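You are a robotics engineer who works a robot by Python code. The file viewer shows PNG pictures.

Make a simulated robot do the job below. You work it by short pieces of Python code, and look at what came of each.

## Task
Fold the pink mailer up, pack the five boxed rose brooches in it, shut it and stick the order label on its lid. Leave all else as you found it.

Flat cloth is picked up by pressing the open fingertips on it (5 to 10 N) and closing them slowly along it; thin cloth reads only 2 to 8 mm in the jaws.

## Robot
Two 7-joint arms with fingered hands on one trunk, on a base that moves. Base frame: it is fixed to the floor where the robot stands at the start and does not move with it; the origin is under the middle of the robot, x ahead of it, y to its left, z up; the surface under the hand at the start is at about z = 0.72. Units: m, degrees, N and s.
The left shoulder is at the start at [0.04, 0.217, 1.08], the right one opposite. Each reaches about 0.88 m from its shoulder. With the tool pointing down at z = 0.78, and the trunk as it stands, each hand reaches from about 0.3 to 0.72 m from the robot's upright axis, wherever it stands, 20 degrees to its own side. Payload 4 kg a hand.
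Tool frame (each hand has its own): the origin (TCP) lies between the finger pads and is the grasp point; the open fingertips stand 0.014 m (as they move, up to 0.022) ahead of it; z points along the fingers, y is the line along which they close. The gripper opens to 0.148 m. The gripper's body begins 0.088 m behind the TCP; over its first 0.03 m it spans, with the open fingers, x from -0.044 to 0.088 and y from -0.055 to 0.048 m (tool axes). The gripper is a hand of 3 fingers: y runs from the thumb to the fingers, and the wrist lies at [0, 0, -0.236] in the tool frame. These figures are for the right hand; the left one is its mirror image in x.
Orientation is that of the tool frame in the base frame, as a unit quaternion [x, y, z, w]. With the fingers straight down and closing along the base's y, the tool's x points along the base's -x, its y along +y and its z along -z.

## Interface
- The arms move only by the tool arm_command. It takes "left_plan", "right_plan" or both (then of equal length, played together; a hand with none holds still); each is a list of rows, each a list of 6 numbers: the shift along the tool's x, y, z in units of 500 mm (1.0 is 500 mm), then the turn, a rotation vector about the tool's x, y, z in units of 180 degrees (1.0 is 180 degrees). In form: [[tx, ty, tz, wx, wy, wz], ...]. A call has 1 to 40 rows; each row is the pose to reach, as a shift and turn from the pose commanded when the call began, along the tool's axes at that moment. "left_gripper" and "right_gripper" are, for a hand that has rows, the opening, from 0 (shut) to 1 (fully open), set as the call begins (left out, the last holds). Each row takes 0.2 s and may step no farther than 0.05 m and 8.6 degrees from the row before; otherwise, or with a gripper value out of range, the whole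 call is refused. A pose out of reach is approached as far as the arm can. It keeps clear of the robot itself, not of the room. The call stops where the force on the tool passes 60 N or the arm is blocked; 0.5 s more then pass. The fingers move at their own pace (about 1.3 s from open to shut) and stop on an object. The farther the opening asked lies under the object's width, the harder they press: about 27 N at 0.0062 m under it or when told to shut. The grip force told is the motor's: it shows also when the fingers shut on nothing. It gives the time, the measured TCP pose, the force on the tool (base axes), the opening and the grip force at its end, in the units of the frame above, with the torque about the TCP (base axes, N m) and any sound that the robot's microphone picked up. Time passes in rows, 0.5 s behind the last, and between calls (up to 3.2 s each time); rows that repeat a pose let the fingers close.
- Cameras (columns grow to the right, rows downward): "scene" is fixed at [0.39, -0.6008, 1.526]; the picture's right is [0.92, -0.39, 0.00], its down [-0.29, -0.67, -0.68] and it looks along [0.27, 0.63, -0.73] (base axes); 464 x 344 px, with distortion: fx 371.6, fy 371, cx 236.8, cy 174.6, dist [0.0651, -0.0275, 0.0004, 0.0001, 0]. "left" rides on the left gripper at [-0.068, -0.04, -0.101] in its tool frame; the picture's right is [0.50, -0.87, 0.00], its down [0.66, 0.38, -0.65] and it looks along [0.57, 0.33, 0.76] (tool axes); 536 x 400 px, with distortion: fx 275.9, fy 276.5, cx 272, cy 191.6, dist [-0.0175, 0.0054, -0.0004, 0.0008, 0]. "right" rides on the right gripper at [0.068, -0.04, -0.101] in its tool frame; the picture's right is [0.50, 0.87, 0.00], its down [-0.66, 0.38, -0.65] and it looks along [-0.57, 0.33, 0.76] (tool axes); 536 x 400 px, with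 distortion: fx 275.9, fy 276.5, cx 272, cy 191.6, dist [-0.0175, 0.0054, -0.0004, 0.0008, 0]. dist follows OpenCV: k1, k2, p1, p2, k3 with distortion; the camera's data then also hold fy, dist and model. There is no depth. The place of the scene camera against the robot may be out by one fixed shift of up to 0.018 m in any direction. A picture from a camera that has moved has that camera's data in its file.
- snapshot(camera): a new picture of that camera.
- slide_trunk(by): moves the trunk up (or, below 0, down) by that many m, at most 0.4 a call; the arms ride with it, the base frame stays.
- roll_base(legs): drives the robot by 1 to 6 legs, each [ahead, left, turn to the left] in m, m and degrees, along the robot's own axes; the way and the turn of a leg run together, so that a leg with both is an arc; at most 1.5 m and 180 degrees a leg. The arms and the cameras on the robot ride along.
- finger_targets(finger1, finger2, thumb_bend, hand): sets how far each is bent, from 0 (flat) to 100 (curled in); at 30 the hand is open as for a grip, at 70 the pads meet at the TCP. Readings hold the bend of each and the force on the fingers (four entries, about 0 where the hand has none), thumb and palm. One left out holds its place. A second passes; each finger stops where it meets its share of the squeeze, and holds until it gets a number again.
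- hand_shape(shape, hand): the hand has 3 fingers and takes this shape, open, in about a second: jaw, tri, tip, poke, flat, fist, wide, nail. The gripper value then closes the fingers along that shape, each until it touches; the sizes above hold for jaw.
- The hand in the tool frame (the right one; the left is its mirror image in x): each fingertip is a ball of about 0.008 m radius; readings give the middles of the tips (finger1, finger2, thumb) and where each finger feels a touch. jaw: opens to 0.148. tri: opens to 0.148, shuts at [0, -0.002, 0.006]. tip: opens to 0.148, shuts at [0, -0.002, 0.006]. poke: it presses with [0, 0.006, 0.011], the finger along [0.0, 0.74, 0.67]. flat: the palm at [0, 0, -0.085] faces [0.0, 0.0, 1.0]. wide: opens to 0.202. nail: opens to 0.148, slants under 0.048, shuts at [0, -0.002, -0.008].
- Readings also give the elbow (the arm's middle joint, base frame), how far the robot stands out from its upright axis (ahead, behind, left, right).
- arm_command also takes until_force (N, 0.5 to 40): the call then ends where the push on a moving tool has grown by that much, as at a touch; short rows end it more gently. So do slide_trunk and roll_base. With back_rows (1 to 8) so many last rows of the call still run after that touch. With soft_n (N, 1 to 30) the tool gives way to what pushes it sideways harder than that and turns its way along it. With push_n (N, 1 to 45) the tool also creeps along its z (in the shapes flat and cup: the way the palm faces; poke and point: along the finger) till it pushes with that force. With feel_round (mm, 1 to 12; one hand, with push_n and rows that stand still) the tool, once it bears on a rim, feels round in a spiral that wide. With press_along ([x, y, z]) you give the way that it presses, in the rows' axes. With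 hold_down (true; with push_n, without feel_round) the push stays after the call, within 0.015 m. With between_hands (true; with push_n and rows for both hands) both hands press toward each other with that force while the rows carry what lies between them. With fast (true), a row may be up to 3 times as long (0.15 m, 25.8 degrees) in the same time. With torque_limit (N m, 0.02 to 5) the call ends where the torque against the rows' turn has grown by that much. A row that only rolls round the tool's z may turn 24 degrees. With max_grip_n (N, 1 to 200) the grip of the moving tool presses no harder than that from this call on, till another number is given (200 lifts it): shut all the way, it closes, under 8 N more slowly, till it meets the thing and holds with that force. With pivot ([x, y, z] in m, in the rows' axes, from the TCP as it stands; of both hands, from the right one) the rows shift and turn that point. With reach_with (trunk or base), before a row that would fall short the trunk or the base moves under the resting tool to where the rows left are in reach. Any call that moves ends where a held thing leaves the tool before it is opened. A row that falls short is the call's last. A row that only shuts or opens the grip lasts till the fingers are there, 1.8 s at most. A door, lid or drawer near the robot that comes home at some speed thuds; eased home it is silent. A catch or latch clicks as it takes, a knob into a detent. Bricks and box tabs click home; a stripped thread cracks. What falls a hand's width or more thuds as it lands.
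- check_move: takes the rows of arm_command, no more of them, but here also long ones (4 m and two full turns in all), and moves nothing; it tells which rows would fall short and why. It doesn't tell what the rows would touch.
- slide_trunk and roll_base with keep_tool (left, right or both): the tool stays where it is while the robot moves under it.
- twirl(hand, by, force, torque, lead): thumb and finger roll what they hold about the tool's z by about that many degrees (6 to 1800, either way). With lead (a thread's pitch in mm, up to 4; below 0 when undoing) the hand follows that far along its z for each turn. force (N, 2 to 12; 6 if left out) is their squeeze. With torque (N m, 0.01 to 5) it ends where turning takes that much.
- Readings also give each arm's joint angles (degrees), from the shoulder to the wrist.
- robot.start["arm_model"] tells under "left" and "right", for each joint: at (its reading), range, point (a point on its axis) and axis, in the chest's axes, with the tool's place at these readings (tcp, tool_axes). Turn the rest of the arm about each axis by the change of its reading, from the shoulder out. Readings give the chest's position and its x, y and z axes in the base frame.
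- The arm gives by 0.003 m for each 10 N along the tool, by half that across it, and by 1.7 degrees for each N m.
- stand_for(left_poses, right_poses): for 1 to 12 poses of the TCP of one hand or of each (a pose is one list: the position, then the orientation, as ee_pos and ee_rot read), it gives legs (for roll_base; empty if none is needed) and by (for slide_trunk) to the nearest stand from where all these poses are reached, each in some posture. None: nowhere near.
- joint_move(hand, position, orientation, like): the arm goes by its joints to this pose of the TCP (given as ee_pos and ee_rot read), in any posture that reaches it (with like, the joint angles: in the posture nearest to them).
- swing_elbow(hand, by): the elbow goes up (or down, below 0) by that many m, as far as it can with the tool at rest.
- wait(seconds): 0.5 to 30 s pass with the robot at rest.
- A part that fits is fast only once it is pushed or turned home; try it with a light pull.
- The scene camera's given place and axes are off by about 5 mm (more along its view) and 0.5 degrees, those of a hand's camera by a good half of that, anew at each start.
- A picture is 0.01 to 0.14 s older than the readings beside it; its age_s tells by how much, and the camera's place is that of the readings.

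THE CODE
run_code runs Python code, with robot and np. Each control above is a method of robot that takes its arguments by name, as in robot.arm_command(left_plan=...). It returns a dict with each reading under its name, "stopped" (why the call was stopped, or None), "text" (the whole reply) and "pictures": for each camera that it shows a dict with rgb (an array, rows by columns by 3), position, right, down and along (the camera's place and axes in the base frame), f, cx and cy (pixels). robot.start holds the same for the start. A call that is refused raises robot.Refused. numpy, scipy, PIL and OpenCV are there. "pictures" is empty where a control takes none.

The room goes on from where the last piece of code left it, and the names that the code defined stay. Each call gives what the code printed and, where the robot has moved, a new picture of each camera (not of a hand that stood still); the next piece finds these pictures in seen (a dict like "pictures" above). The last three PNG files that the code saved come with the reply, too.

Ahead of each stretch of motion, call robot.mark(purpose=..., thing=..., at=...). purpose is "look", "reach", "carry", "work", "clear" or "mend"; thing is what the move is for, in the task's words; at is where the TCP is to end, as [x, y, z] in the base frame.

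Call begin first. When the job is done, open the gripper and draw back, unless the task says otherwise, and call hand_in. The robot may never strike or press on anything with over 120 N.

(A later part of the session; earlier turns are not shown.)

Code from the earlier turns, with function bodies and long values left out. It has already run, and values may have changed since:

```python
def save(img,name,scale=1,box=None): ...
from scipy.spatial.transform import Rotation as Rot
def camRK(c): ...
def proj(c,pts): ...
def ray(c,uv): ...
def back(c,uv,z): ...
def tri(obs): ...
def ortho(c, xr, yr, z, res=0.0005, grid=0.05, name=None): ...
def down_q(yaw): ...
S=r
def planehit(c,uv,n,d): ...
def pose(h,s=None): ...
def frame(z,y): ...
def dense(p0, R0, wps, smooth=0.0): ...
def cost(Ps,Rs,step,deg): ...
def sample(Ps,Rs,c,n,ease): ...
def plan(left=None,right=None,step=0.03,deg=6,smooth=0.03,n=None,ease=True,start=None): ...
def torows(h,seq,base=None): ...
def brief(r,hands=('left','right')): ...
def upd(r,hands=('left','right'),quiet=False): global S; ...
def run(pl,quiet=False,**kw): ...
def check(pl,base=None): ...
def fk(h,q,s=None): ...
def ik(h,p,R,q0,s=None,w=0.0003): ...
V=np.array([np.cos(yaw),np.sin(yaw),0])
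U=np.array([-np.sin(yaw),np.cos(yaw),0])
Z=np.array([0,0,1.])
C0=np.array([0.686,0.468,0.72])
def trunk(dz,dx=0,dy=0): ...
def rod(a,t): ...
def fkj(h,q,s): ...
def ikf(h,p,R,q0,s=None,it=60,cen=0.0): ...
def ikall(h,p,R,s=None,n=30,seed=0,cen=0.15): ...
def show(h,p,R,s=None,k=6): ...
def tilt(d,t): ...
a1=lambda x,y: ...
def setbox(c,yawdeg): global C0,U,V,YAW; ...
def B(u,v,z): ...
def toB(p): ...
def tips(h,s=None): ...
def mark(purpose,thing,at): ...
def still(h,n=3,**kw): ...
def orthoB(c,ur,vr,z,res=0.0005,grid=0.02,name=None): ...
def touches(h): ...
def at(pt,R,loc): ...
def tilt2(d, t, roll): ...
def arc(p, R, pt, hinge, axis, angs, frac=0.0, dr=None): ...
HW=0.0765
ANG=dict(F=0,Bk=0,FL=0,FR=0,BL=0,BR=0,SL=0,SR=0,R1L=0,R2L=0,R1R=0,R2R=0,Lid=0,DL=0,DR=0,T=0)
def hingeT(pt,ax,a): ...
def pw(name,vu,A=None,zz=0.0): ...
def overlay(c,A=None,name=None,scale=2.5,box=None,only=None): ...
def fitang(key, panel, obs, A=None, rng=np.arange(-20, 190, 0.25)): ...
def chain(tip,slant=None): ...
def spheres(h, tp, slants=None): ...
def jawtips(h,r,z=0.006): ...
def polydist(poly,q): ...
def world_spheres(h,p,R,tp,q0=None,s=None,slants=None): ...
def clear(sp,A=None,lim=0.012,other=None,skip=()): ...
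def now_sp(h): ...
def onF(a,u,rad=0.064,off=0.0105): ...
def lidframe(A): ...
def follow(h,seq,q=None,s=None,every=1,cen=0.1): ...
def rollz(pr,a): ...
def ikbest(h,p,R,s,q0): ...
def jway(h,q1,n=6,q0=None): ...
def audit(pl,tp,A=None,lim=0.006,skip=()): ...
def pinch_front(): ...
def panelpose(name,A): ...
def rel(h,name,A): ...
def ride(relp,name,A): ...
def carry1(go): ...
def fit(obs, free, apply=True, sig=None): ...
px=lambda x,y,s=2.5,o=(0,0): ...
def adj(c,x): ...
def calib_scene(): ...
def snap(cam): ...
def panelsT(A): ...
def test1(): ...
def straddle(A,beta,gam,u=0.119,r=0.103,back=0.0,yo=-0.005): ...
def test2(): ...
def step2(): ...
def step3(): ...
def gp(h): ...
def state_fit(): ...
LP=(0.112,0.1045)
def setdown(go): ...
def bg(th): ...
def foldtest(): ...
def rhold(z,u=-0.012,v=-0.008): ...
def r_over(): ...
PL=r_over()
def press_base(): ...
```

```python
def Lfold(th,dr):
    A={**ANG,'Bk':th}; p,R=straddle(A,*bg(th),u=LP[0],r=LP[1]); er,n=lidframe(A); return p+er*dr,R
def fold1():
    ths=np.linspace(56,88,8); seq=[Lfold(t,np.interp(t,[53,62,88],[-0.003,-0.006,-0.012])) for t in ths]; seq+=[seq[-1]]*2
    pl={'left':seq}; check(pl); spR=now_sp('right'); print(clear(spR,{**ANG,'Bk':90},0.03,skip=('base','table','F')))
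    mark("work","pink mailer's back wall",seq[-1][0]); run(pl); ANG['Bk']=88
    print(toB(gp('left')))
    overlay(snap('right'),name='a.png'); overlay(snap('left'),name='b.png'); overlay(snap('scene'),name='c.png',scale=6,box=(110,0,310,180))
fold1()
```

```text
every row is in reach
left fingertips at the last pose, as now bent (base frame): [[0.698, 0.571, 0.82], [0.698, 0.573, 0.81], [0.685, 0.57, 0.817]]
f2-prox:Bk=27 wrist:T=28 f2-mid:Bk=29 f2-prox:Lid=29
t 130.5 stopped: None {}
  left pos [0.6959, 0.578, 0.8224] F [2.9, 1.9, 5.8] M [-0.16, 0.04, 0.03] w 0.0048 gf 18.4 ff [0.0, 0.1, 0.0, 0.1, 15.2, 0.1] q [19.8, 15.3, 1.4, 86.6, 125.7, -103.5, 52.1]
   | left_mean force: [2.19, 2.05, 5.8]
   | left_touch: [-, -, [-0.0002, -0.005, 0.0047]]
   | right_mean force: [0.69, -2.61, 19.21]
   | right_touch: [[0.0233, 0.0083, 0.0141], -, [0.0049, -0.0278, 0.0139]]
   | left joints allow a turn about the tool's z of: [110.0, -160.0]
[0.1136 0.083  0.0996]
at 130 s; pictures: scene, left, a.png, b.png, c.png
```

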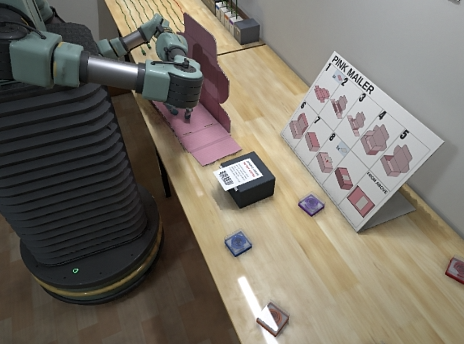

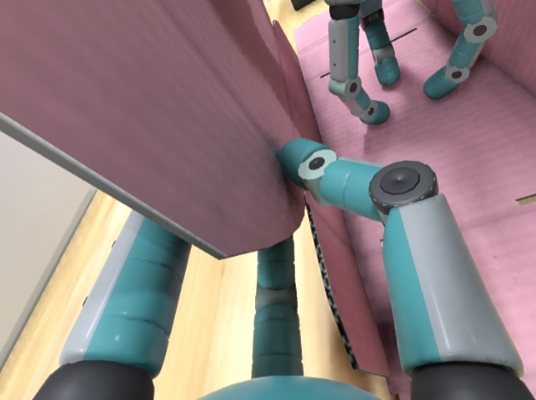

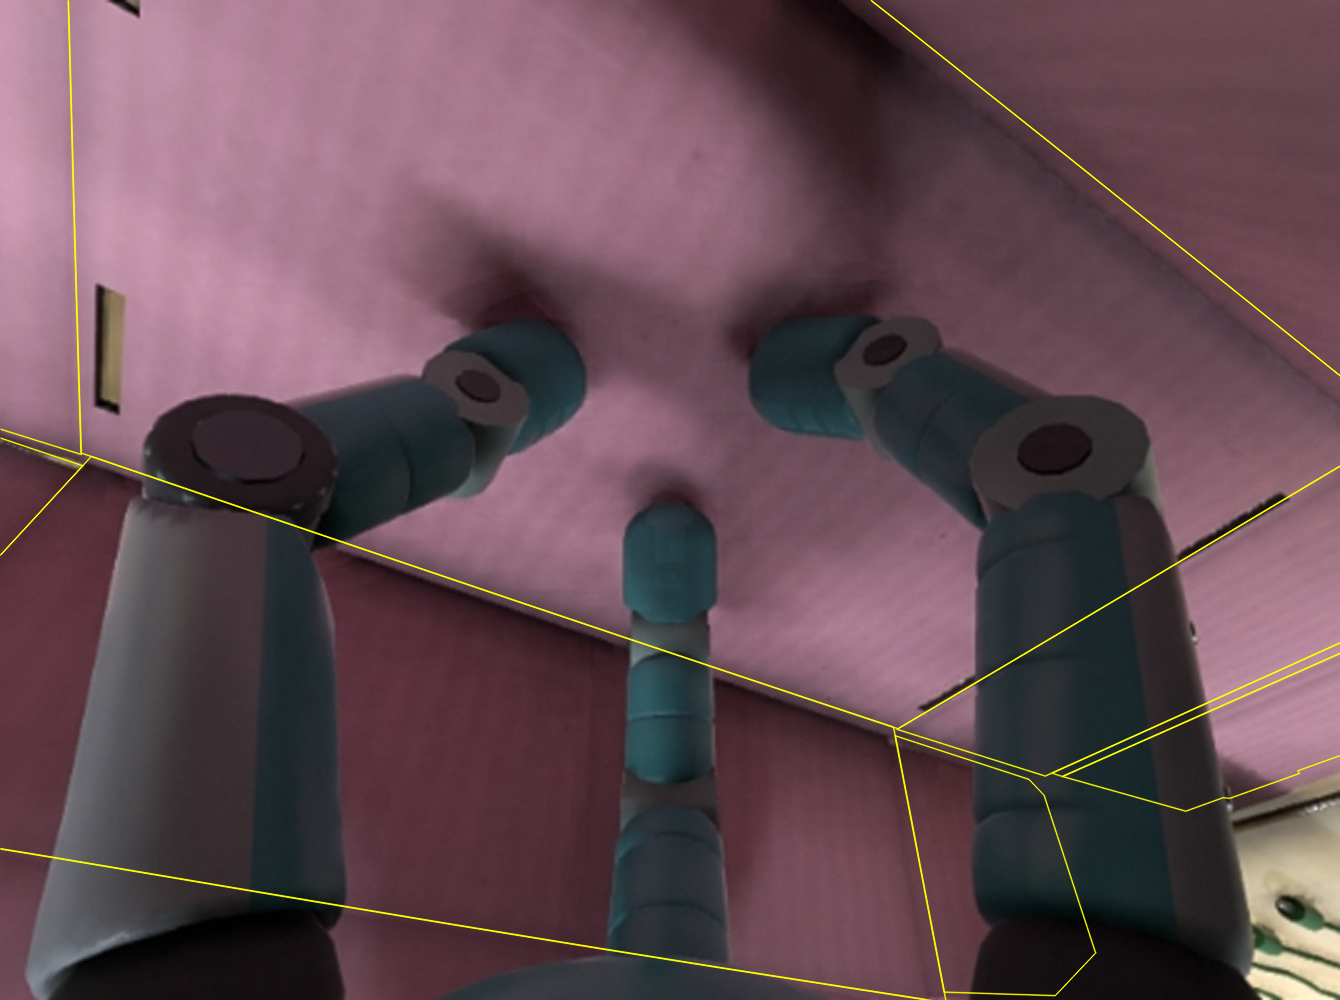

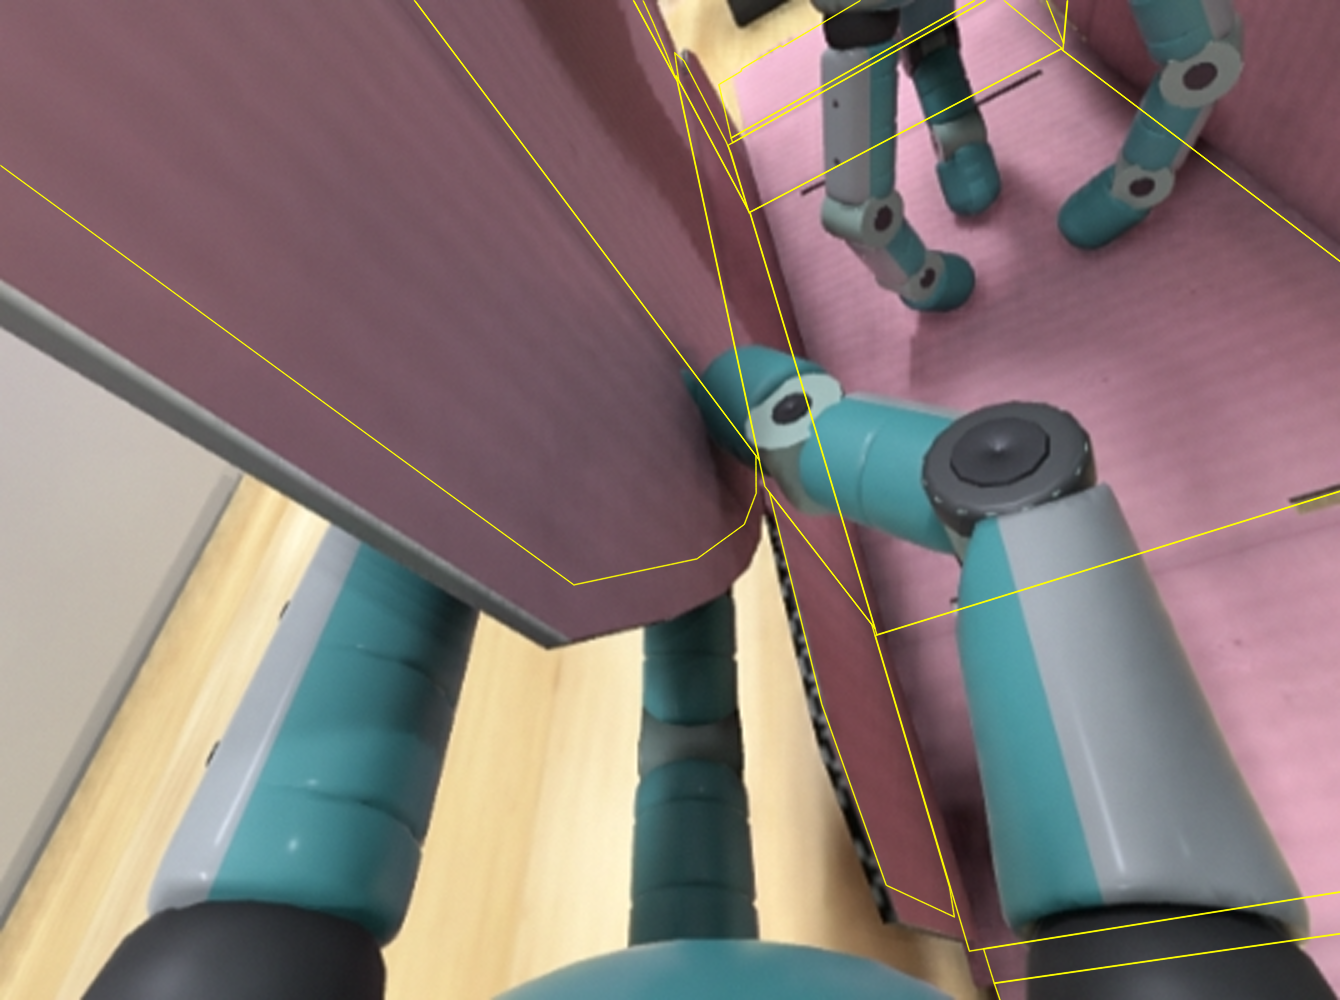

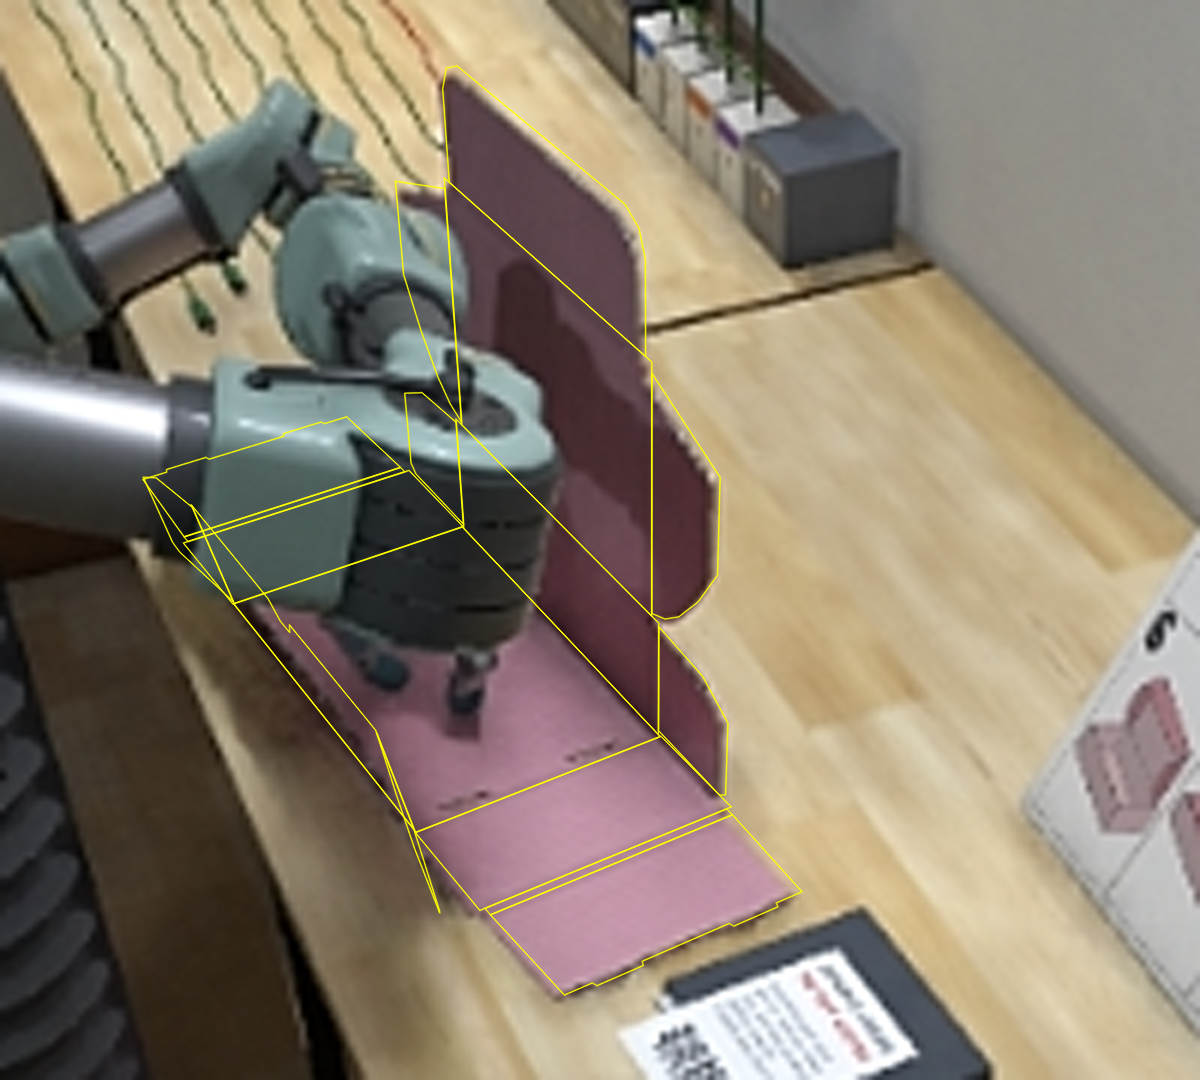

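```python
def fold2():
    p0,R0=pose('left'); off=p0-Lfold(88,0)[0]; print(toB(C0+off))
    dr0=off@Z
    pr,Rr=pose('right')
    r=plan(right=[(pr+0.025*Z,None),(B(-0.10,-0.008,0.05),None),(B(-0.262,-0.008,0.06),None)],step=0.03,smooth=0.015)['right']
    ths=list(np.linspace(91,144,12))
    pre=[(p0-0.003*Z,R0),(p0-0.0055*Z,R0)]
    def L(t): p,R=Lfold(t,dr0-0.0055); return p+U*(off@U),R
    k=len(r)-2
    l=pre+[pre[-1]]*k+[L(t) for t in ths]; l+=[l[-1]]*2
    r=[(pr,Rr)]*2+r; r+=[r[-1]]*(len(l)-len(r))
    th=[88]*(2+k)+ths+[144]*2
    pl={'left':l,'right':r}; check(pl)
    q=np.array(S['right_joint angles'])
    for i in range(0,len(l),2):
        sp=world_spheres('right',*r[i],np.array(S['right_fingertips']),q); q=sp[3]; print(i,round(th[i]),clear(sp,{**ANG,'Bk':th[i]},0.012))
    return pl
PL=fold2()
```

```text
[ 0.0016  0.0019 -0.0049]
every row is in reach
left fingertips at the last pose, as now bent (base frame): [[0.61, 0.554, 0.782], [0.618, 0.559, 0.777], [0.605, 0.558, 0.769]]
right fingertips at the last pose, as now bent (base frame): [[0.642, 0.193, 0.77], [0.686, 0.202, 0.771], [0.67, 0.16, 0.771]]
0 88 f1-tip:base=1 th-tip:base=1 f1-tip:table=2 f2-tip:base=3 th-tip:table=3 f2-tip:table=5
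2 88 
4 88 
6 88 
8 88 
10 91 
12 101 
14 110 
16 120 
18 130 
20 139 
22 144
at 130 s; pictures: scene
```

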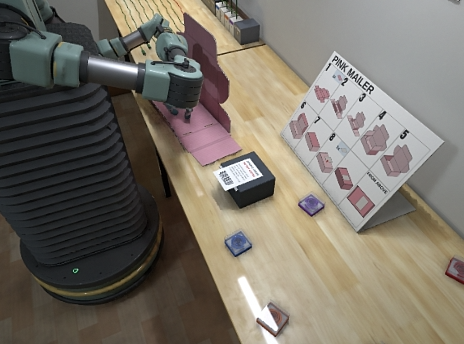

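```python
OFF=pose('left')[0]-Lfold(88,0)[0]
def Lf(t):
    p,R=Lfold(t,OFF@Z+np.interp(t,[88,105,130,144],[-0.0055,-0.0055,-0.0005,0.0005])); return p+U*(OFF@U),R
def fold3():
    l=PL['left'][:-14]+[Lf(t) for t in np.linspace(91,143,12)]; l+=[l[-1]]*2
    mark("work","pink mailer's back wall",l[-1][0]); run({'left':l,'right':PL['right']}); ANG['Bk']=143
    print(toB(gp('left')))
    overlay(snap('right'),name='a.png'); overlay(snap('left'),name='b.png'); overlay(snap('scene'),name='c.png',scale=6,box=(110,0,310,180))
fold3()
```

```text
t 136.0 stopped: None {}
  left pos [0.6071, 0.562, 0.7875] F [1.1, 1.5, 7.7] M [-0.18, -0.12, 0.09] w 0.0048 gf 18.0 ff [0.0, 0.0, 0.1, 0.1, 14.4, 0.1] q [3.0, 5.7, 9.8, 115.4, 107.3, -111.4, 14.2]
  right pos [0.6642, 0.1841, 0.7742] F [0.1, -0.5, -0.3] M [-0.03, 0.02, 0.04] w 0.0374 gf 0.0 ff [0.0, 0.0, 0.0, 0.0, 0.0, 0.0] q [75.2, 53.7, -90.9, 105.2, 103.8, -92.5, -19.9]
   | left_mean force: [2.19, 1.92, 8.14]
   | left_touch: [-, -, [-0.0012, -0.0049, 0.0042]]
   | right_mean force: [-0.34, 0.15, -0.31]
   | left joints allow a turn about the tool's z of: [50.0, -160.0]
   | right joints allow a turn about the tool's z of: [190.0, -150.0]
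[ 0.1148 -0.0046  0.0595]
at 137 s; pictures: scene, right, left, a.png, b.png, c.png
```

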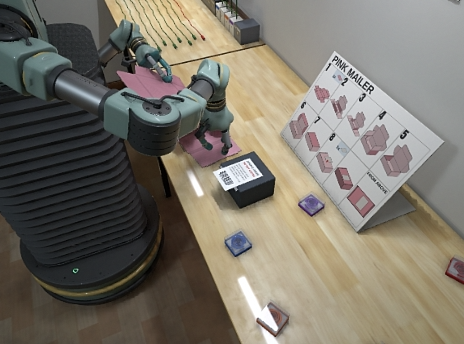

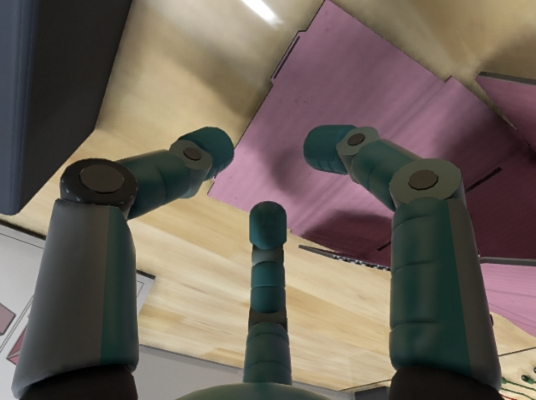

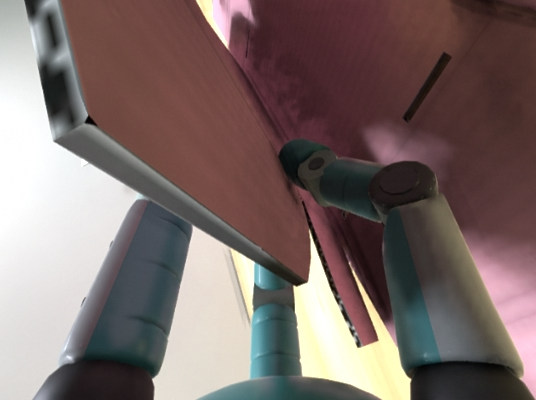

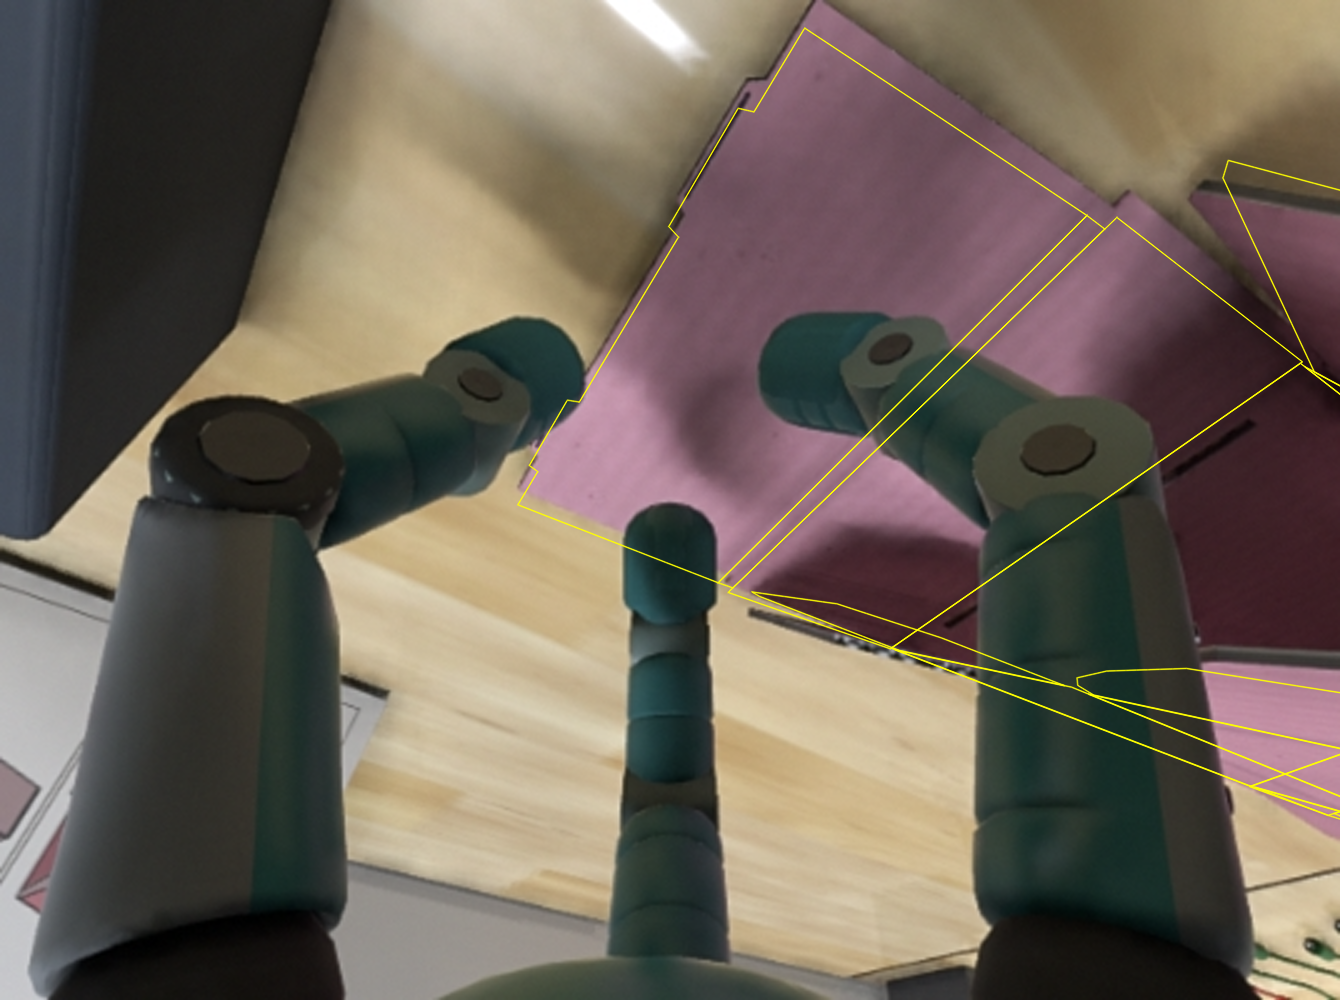

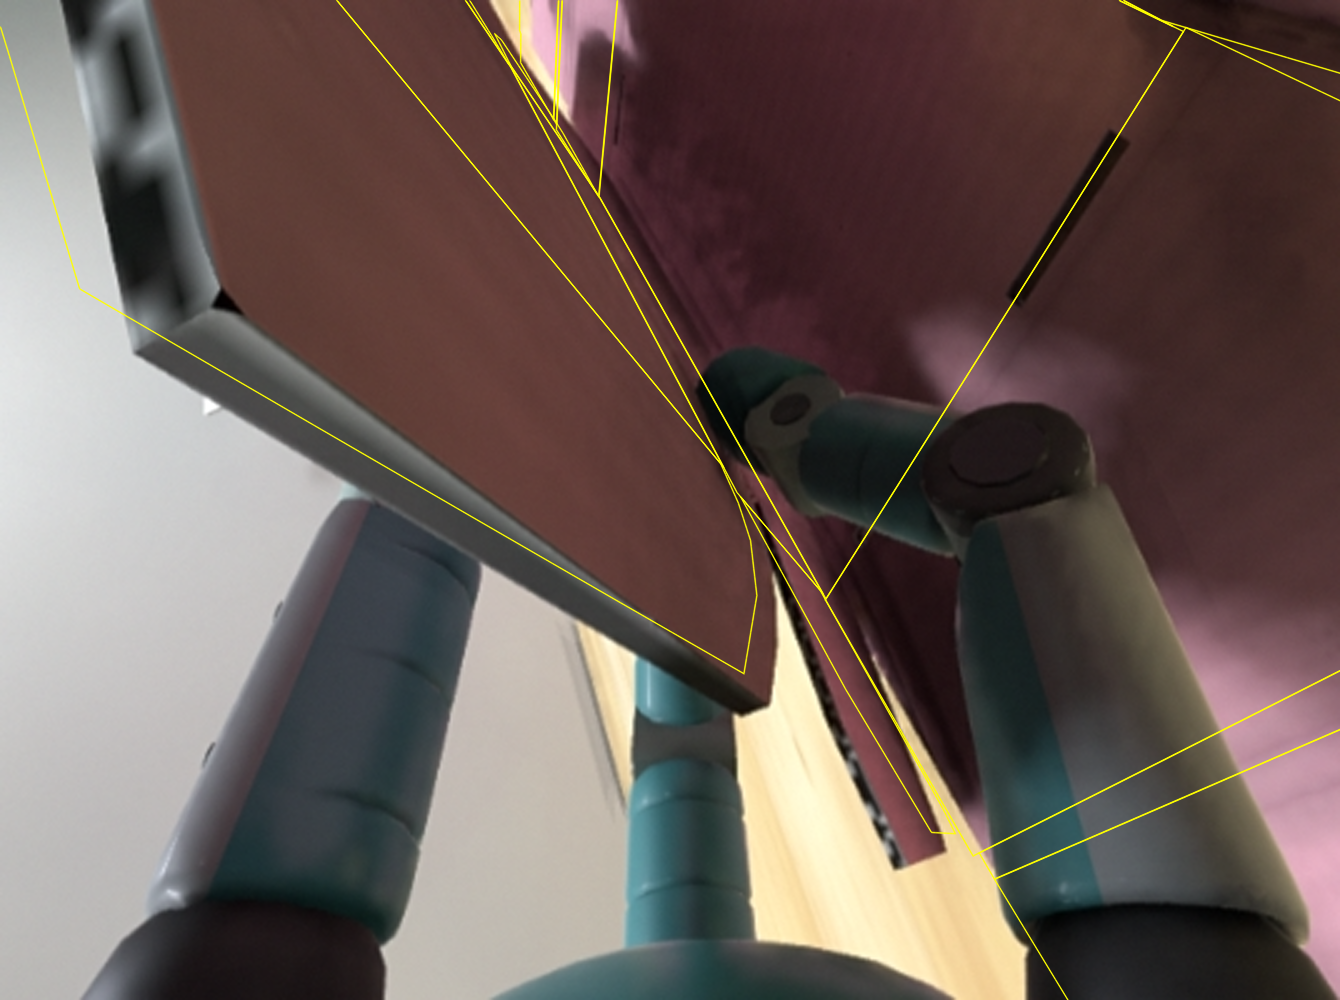

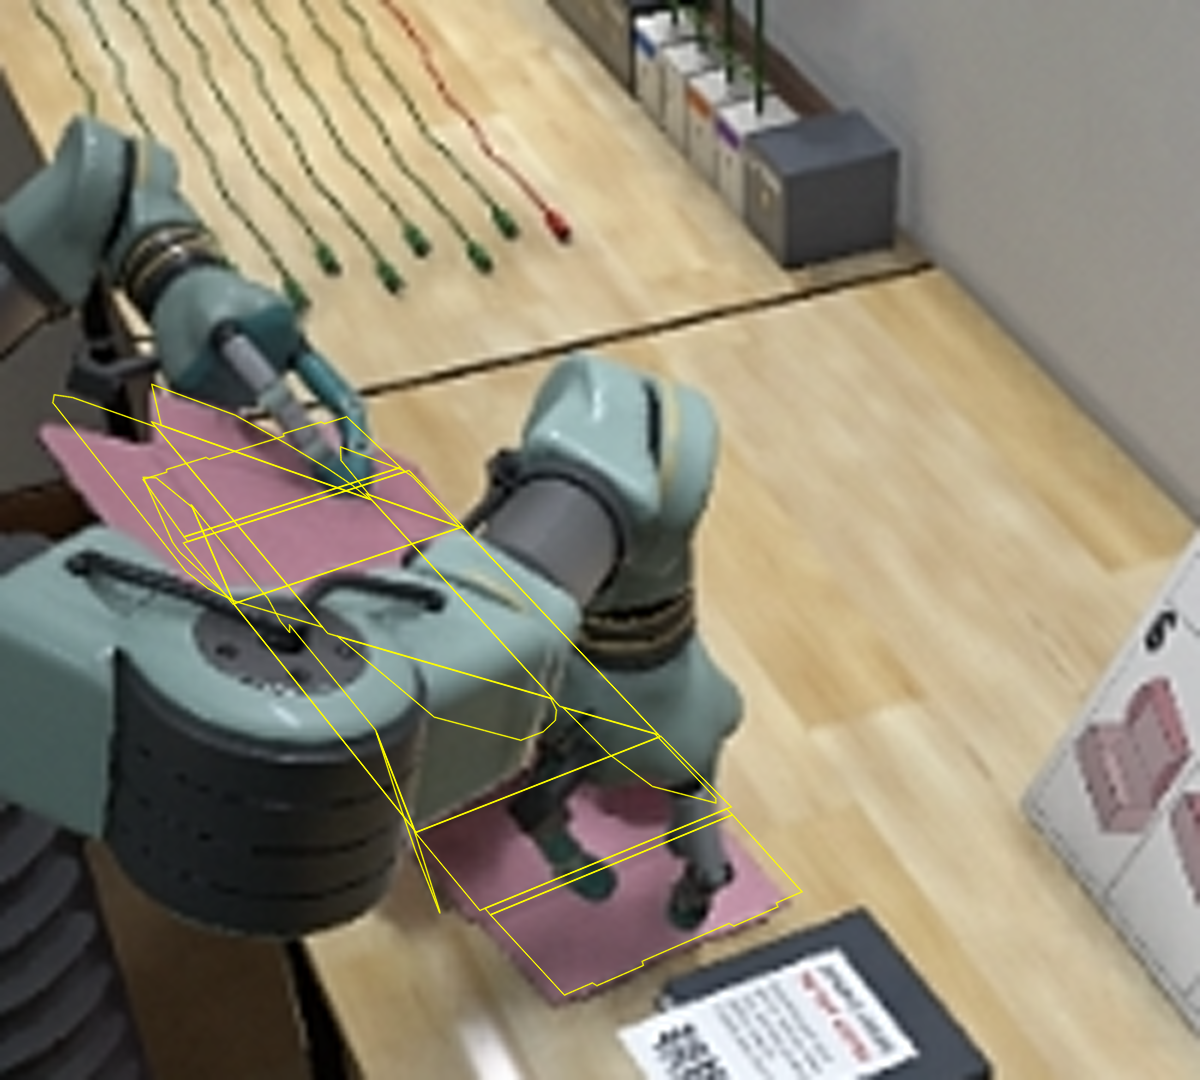

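```python
def rhold(z,u=-0.045,v=-0.004): return (B(u,v,z),Rot.from_rotvec(V*np.radians(-2)*-1)*tilt(U,0))
def unfold():
    global OFFC
    print(rhold(0)[1].as_matrix()[:,2]@np.c_[U,V,Z])
    p0,R0=pose('left'); a=Lf(143); d=p0-a[0]; print(toB(C0+d))
    ths=list(np.linspace(138,88,10))
    l=[(Lf(t)[0]+d,Lf(t)[1]) for t in ths]
    pr,Rr=pose('right')
    r=plan(right=[(B(-0.12,-0.006,0.055),None),rhold(0.04),rhold(0.0125)],step=0.028,smooth=0.015)['right']
    r=[(pr,Rr)]*7+r; l+=[l[-1]]*(len(r)-len(l)); th=ths+[88]*(len(r)-len(ths))
    pl={'left':l,'right':r}; check(pl)
    out=audit({'right':r},{},lambda i:{**ANG,'Bk':th[i]},0.01)
    return pl
PL=unfold()
```

```text
[ 0.0349 -0.     -0.9994]
[ 0.0011 -0.0018 -0.0014]
every row is in reach
left fingertips at the last pose, as now bent (base frame): [[0.698, 0.572, 0.815], [0.697, 0.573, 0.806], [0.683, 0.57, 0.81]]
right fingertips at the last pose, as now bent (base frame): [[0.609, 0.411, 0.73], [0.655, 0.418, 0.731], [0.64, 0.375, 0.729]]
audit 16 rows:
  15 r: th-tip:base=-2 f1-tip:base=-1 th-tip:table=-1 f2-tip:base=-0 f1-tip:table=1 f2-tip:table=2
at 137 s; pictures: scene
```

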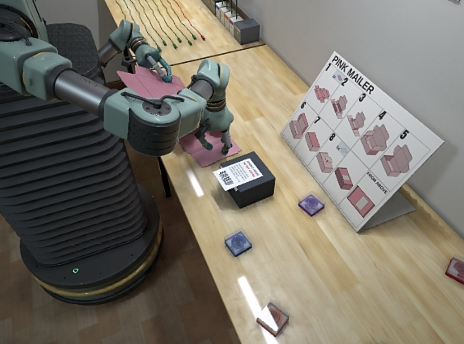

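```python
def go_unfold():
    PL['right'][-1]=rhold(0.018); PL['right'].append(rhold(0.0115)); PL['left'].append(PL['left'][-1])
    mark("work","pink mailer's back wall",PL['left'][-1][0]); run(PL); ANG['Bk']=88
    still('right',4,push_n=20,hold_down=True)
    print(toB(gp('left')))
    overlay(snap('right'),name='a.png'); overlay(snap('left'),name='b.png'); overlay(snap('scene'),name='c.png',scale=6,box=(110,0,310,180))
go_unfold()
```

```text
t 140.3 stopped: None {}
  left pos [0.6924, 0.5728, 0.8188] F [0.6, -4.9, 14.0] M [-0.02, 0.09, -0.03] w 0.0042 gf 18.1 ff [0.0, 0.0, 0.0, 0.0, 16.1, 0.1] q [19.3, 15.0, 1.2, 87.1, 125.1, -103.3, 52.5]
  right pos [0.6349, 0.4012, 0.7383] F [-1.2, -1.4, 6.5] M [-0.19, -0.01, -0.01] w 0.0375 gf 0.1 ff [0.0, 0.0, 0.1, 0.0, 6.1, 0.1] q [73.1, 25.1, -95.8, 103.2, 100.8, -95.1, 8.5]
   | left_touch: [-, -, [-0.0007, -0.0044, 0.005]]
   | right_touch: [-, -, [0.0019, -0.0283, 0.0159]]
   | left joints allow a turn about the tool's z of: [110.0, -160.0]
   | right joints allow a turn about the tool's z of: [170.0, -180.0]
t 141.3 stopped: None {}
  right pos [0.6352, 0.4018, 0.7385] F [-3.9, -4.3, 20.0] M [-0.48, 0.07, -0.06] w 0.0391 gf 0.0 ff [2.8, 0.9, 0.1, 0.0, 15.9, 0.0] q [73.1, 24.7, -96.1, 102.6, 100.9, -95.4, 8.6]
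   | left_mean force: [0.6, -5.34, 13.84]
   | left_touch: [-, -, [-0.0014, -0.0051, 0.005]]
   | right_mean force: [-2.2, -3.53, 15.21]
   | right_touch: [[0.025, 0.009, 0.0155], [-0.0254, 0.0078, 0.0144], [0.001, -0.0273, 0.0135]]
   | right joints allow a turn about the tool's z of: [170.0, -180.0]
[0.1093 0.0766 0.0947]
at 141 s; pictures: scene, right, left, a.png, b.png, c.png
```

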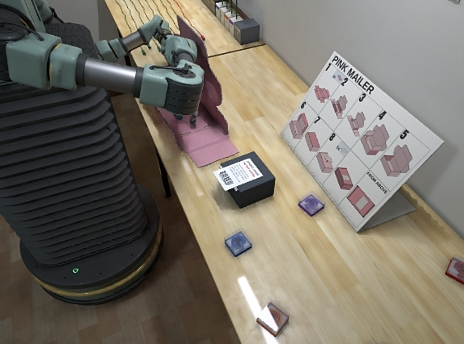

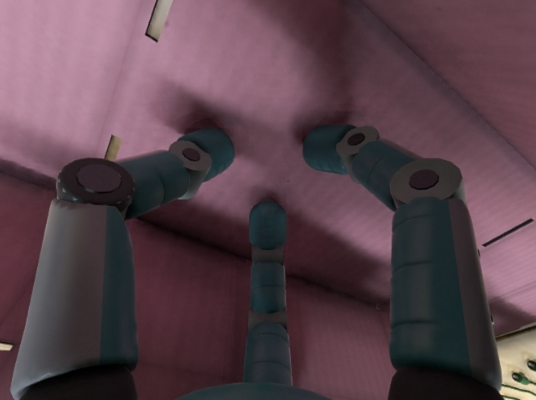

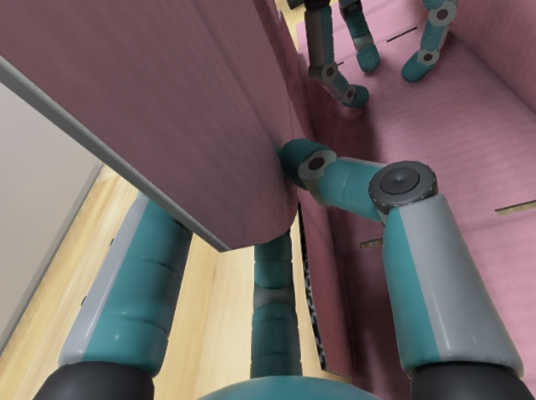

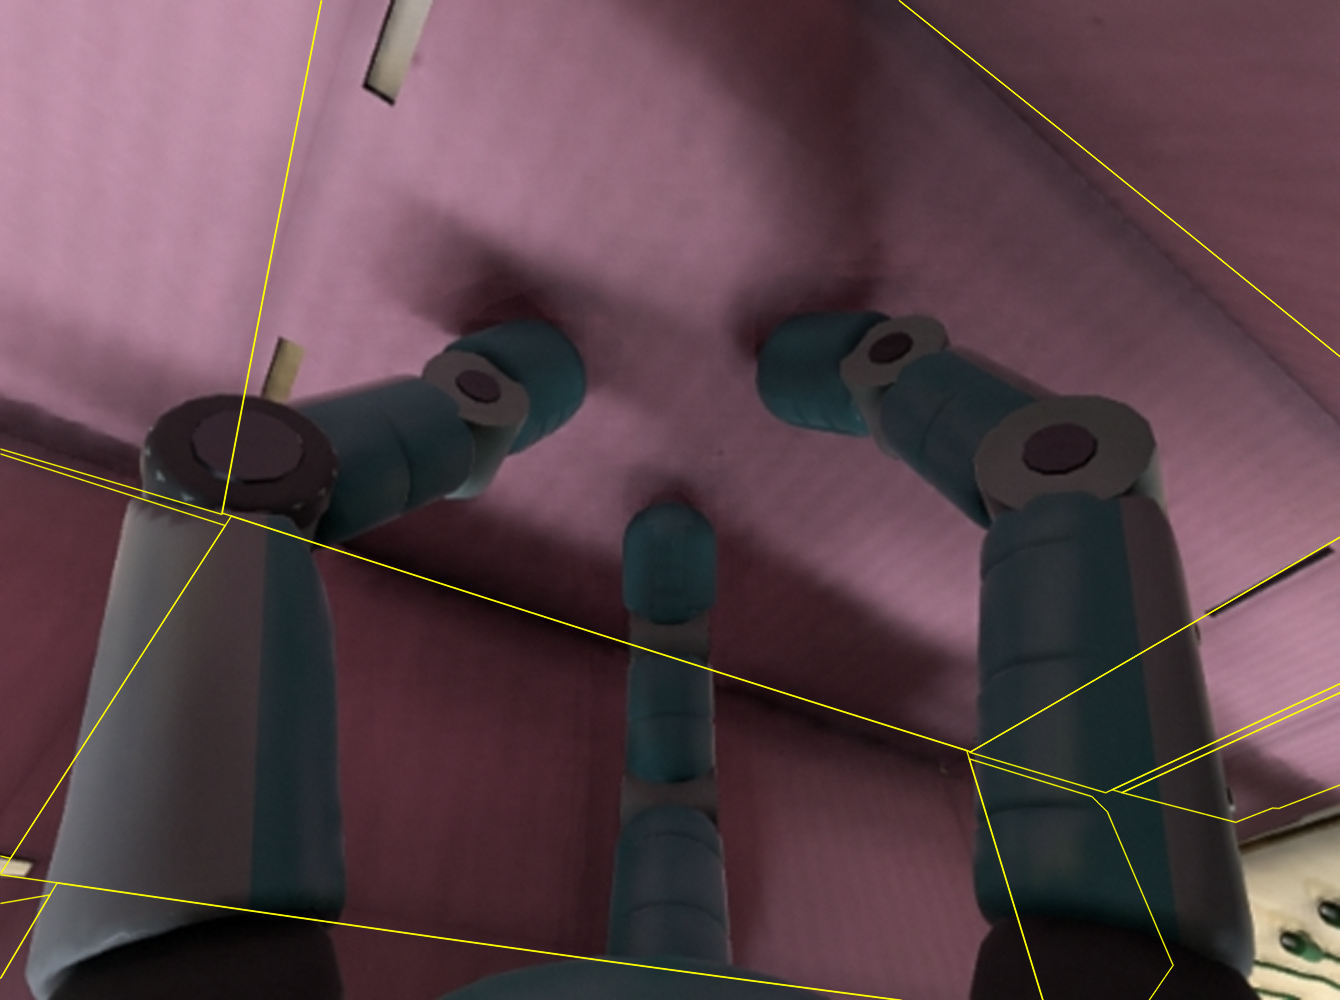

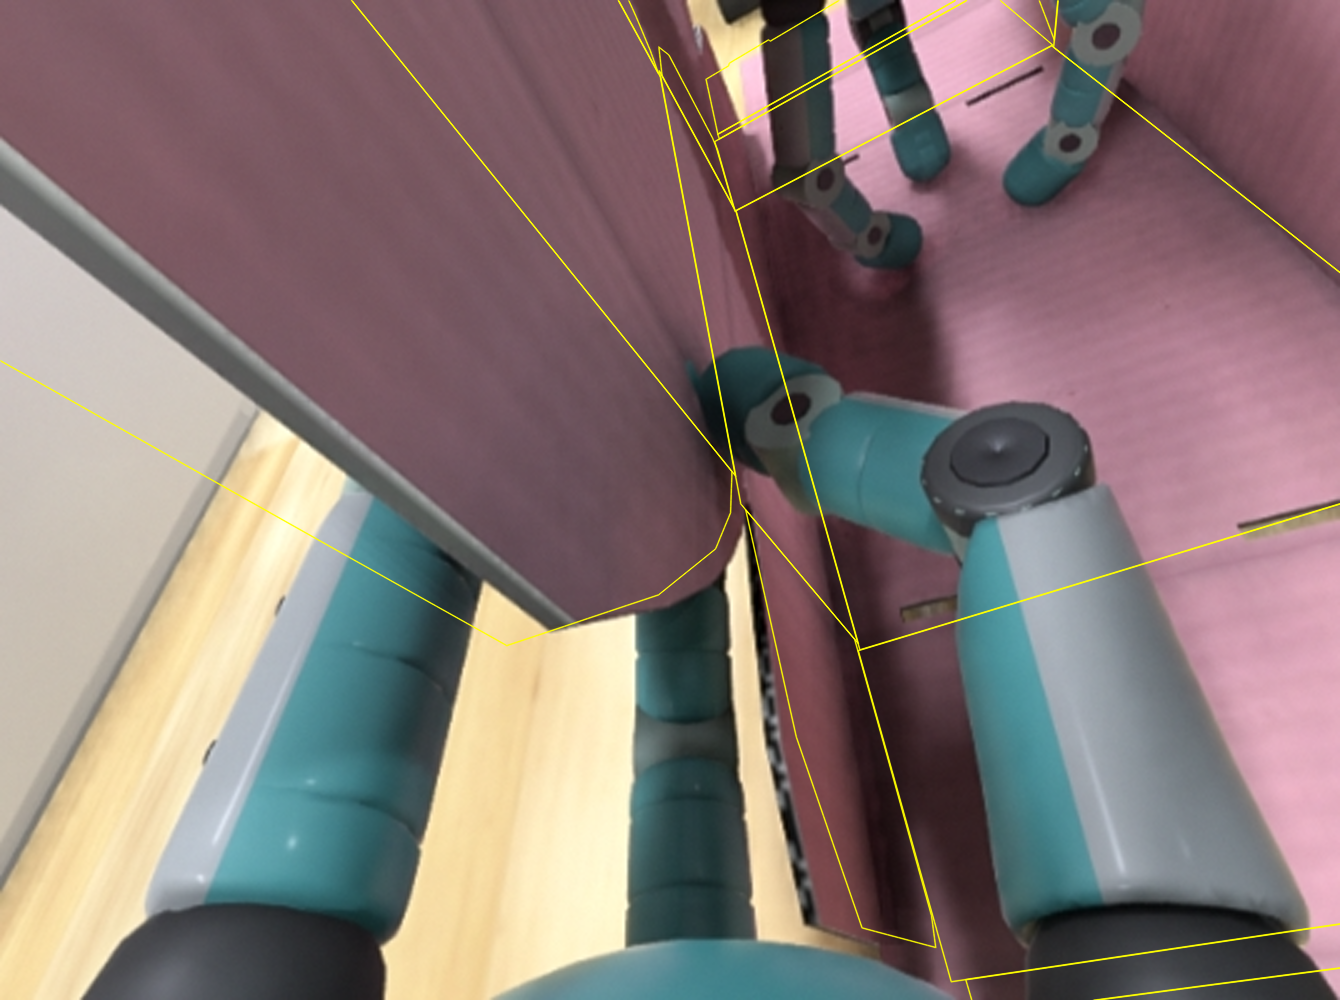

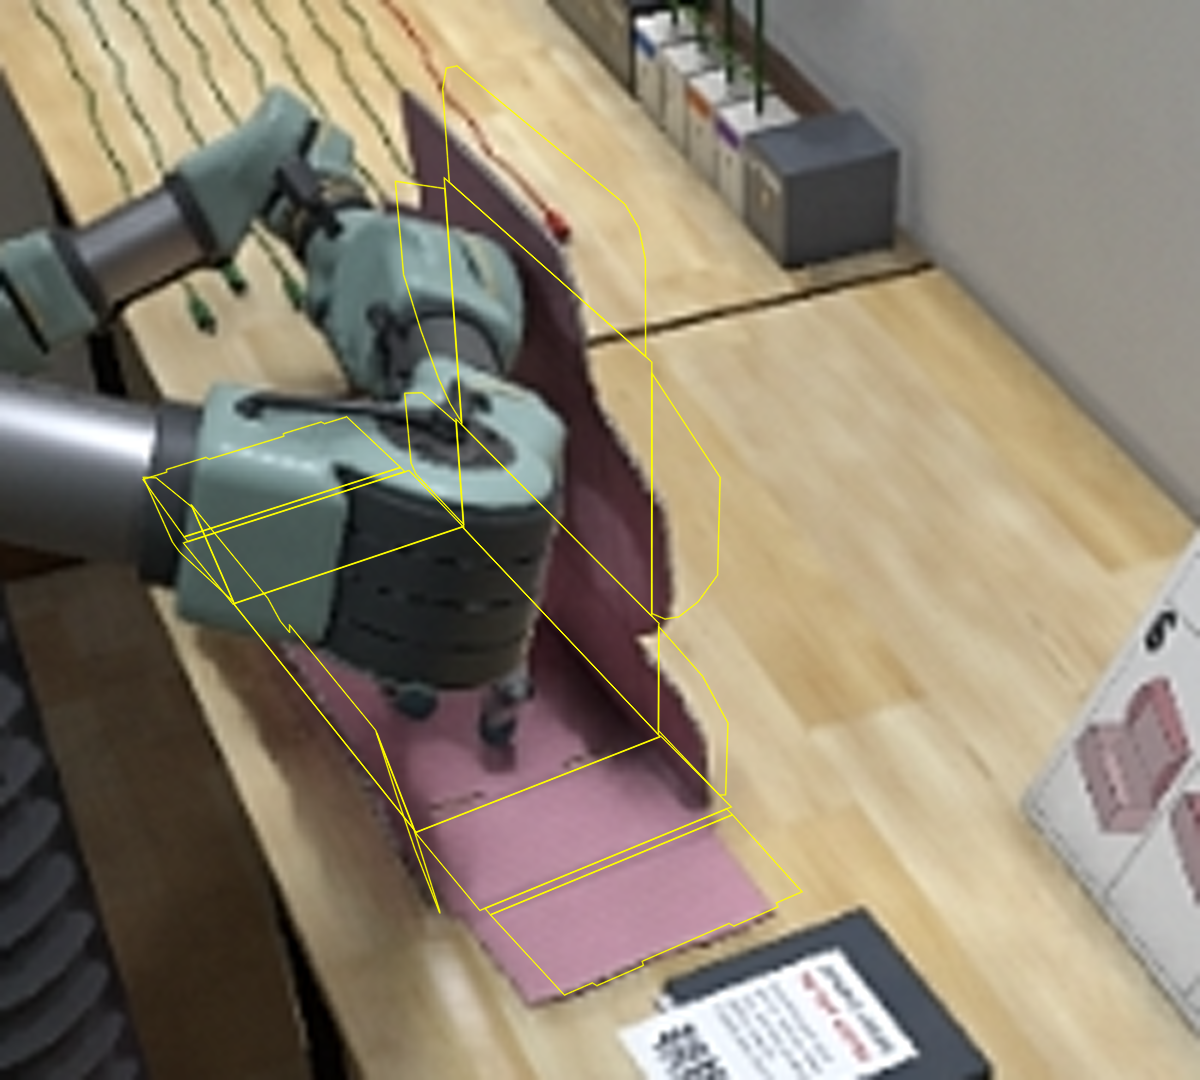

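```python
def release_lid():
    cr=snap('right'); cl=snap('left')
    fit([(cr,px(364,88),'base',(-0.025,-0.1167)),(cr,px(279,338),'base',(0.025,-0.1167)),(cr,px(1333,550),'base',(-0.056,0.1145)),(cr,px(1208,613),'base',(-0.025,0.1145))],['x','y','yaw'])
    p0,R0=pose('left'); g=gp('left')
    seq=arc(p0,R0,g,B(0,HW,0),U,[3,6,9,12,14],1.0,dr=[0.003,0.008])
    mark("clear","pink mailer's lid corner",seq[-1][0]+0.1*U)
    run({'left':seq})
    p,R=pose('left')
    pl=plan(left=[(p-R.apply([0,0,0.11]),R)],step=0.016); pl['left']=[(p,R)]*3+pl['left']
    run(pl,left_gripper=0.27)
    overlay(snap('right'),name='a.png'); overlay(snap('left'),name='b.png'); overlay(snap('scene'),name='c.png',scale=6,box=(110,0,310,180))
ANG['Bk']=75; release_lid()
```

```text
fit [0.6331 0.4479] 6.45 {} res [ 0.2 -0.1  1.9 -0.1 -2.8 -2.6 -0.3 -1.9]
t 142.8 stopped: None {}
  left pos [0.7147, 0.5766, 0.8164] F [0.2, -3.3, 0.3] M [0.05, 0.02, -0.05] w 0.0042 gf 18.1 ff [0.0, 0.0, 0.0, 0.0, 16.4, 0.0] q [25.3, 17.0, -3.0, 78.7, 127.8, -104.2, 63.7]
   | left_touch: [-, -, [-0.0006, -0.005, 0.0048]]
   | right_touch: [-, -, [0.0006, -0.0272, 0.0146]]
   | left joints allow a turn about the tool's z of: [270.0, -140.0]
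t 147.1 stopped: None {}
  left pos [0.7019, 0.6863, 0.8371] F [-0.1, 0.2, 0.0] M [0.03, 0.01, 0.02] w 0.0394 gf 0.1 ff [0.0, 0.1, 0.0, 0.0, 0.0, 0.0] q [25.9, 29.2, -1.1, 74.0, 143.1, -112.0, 64.3]
   | right_touch: [-, -, [0.0025, -0.0295, 0.0148]]
   | left joints allow a turn about the tool's z of: [270.0, -130.0]
at 147 s; pictures: scene, left, a.png, b.png, c.png
```

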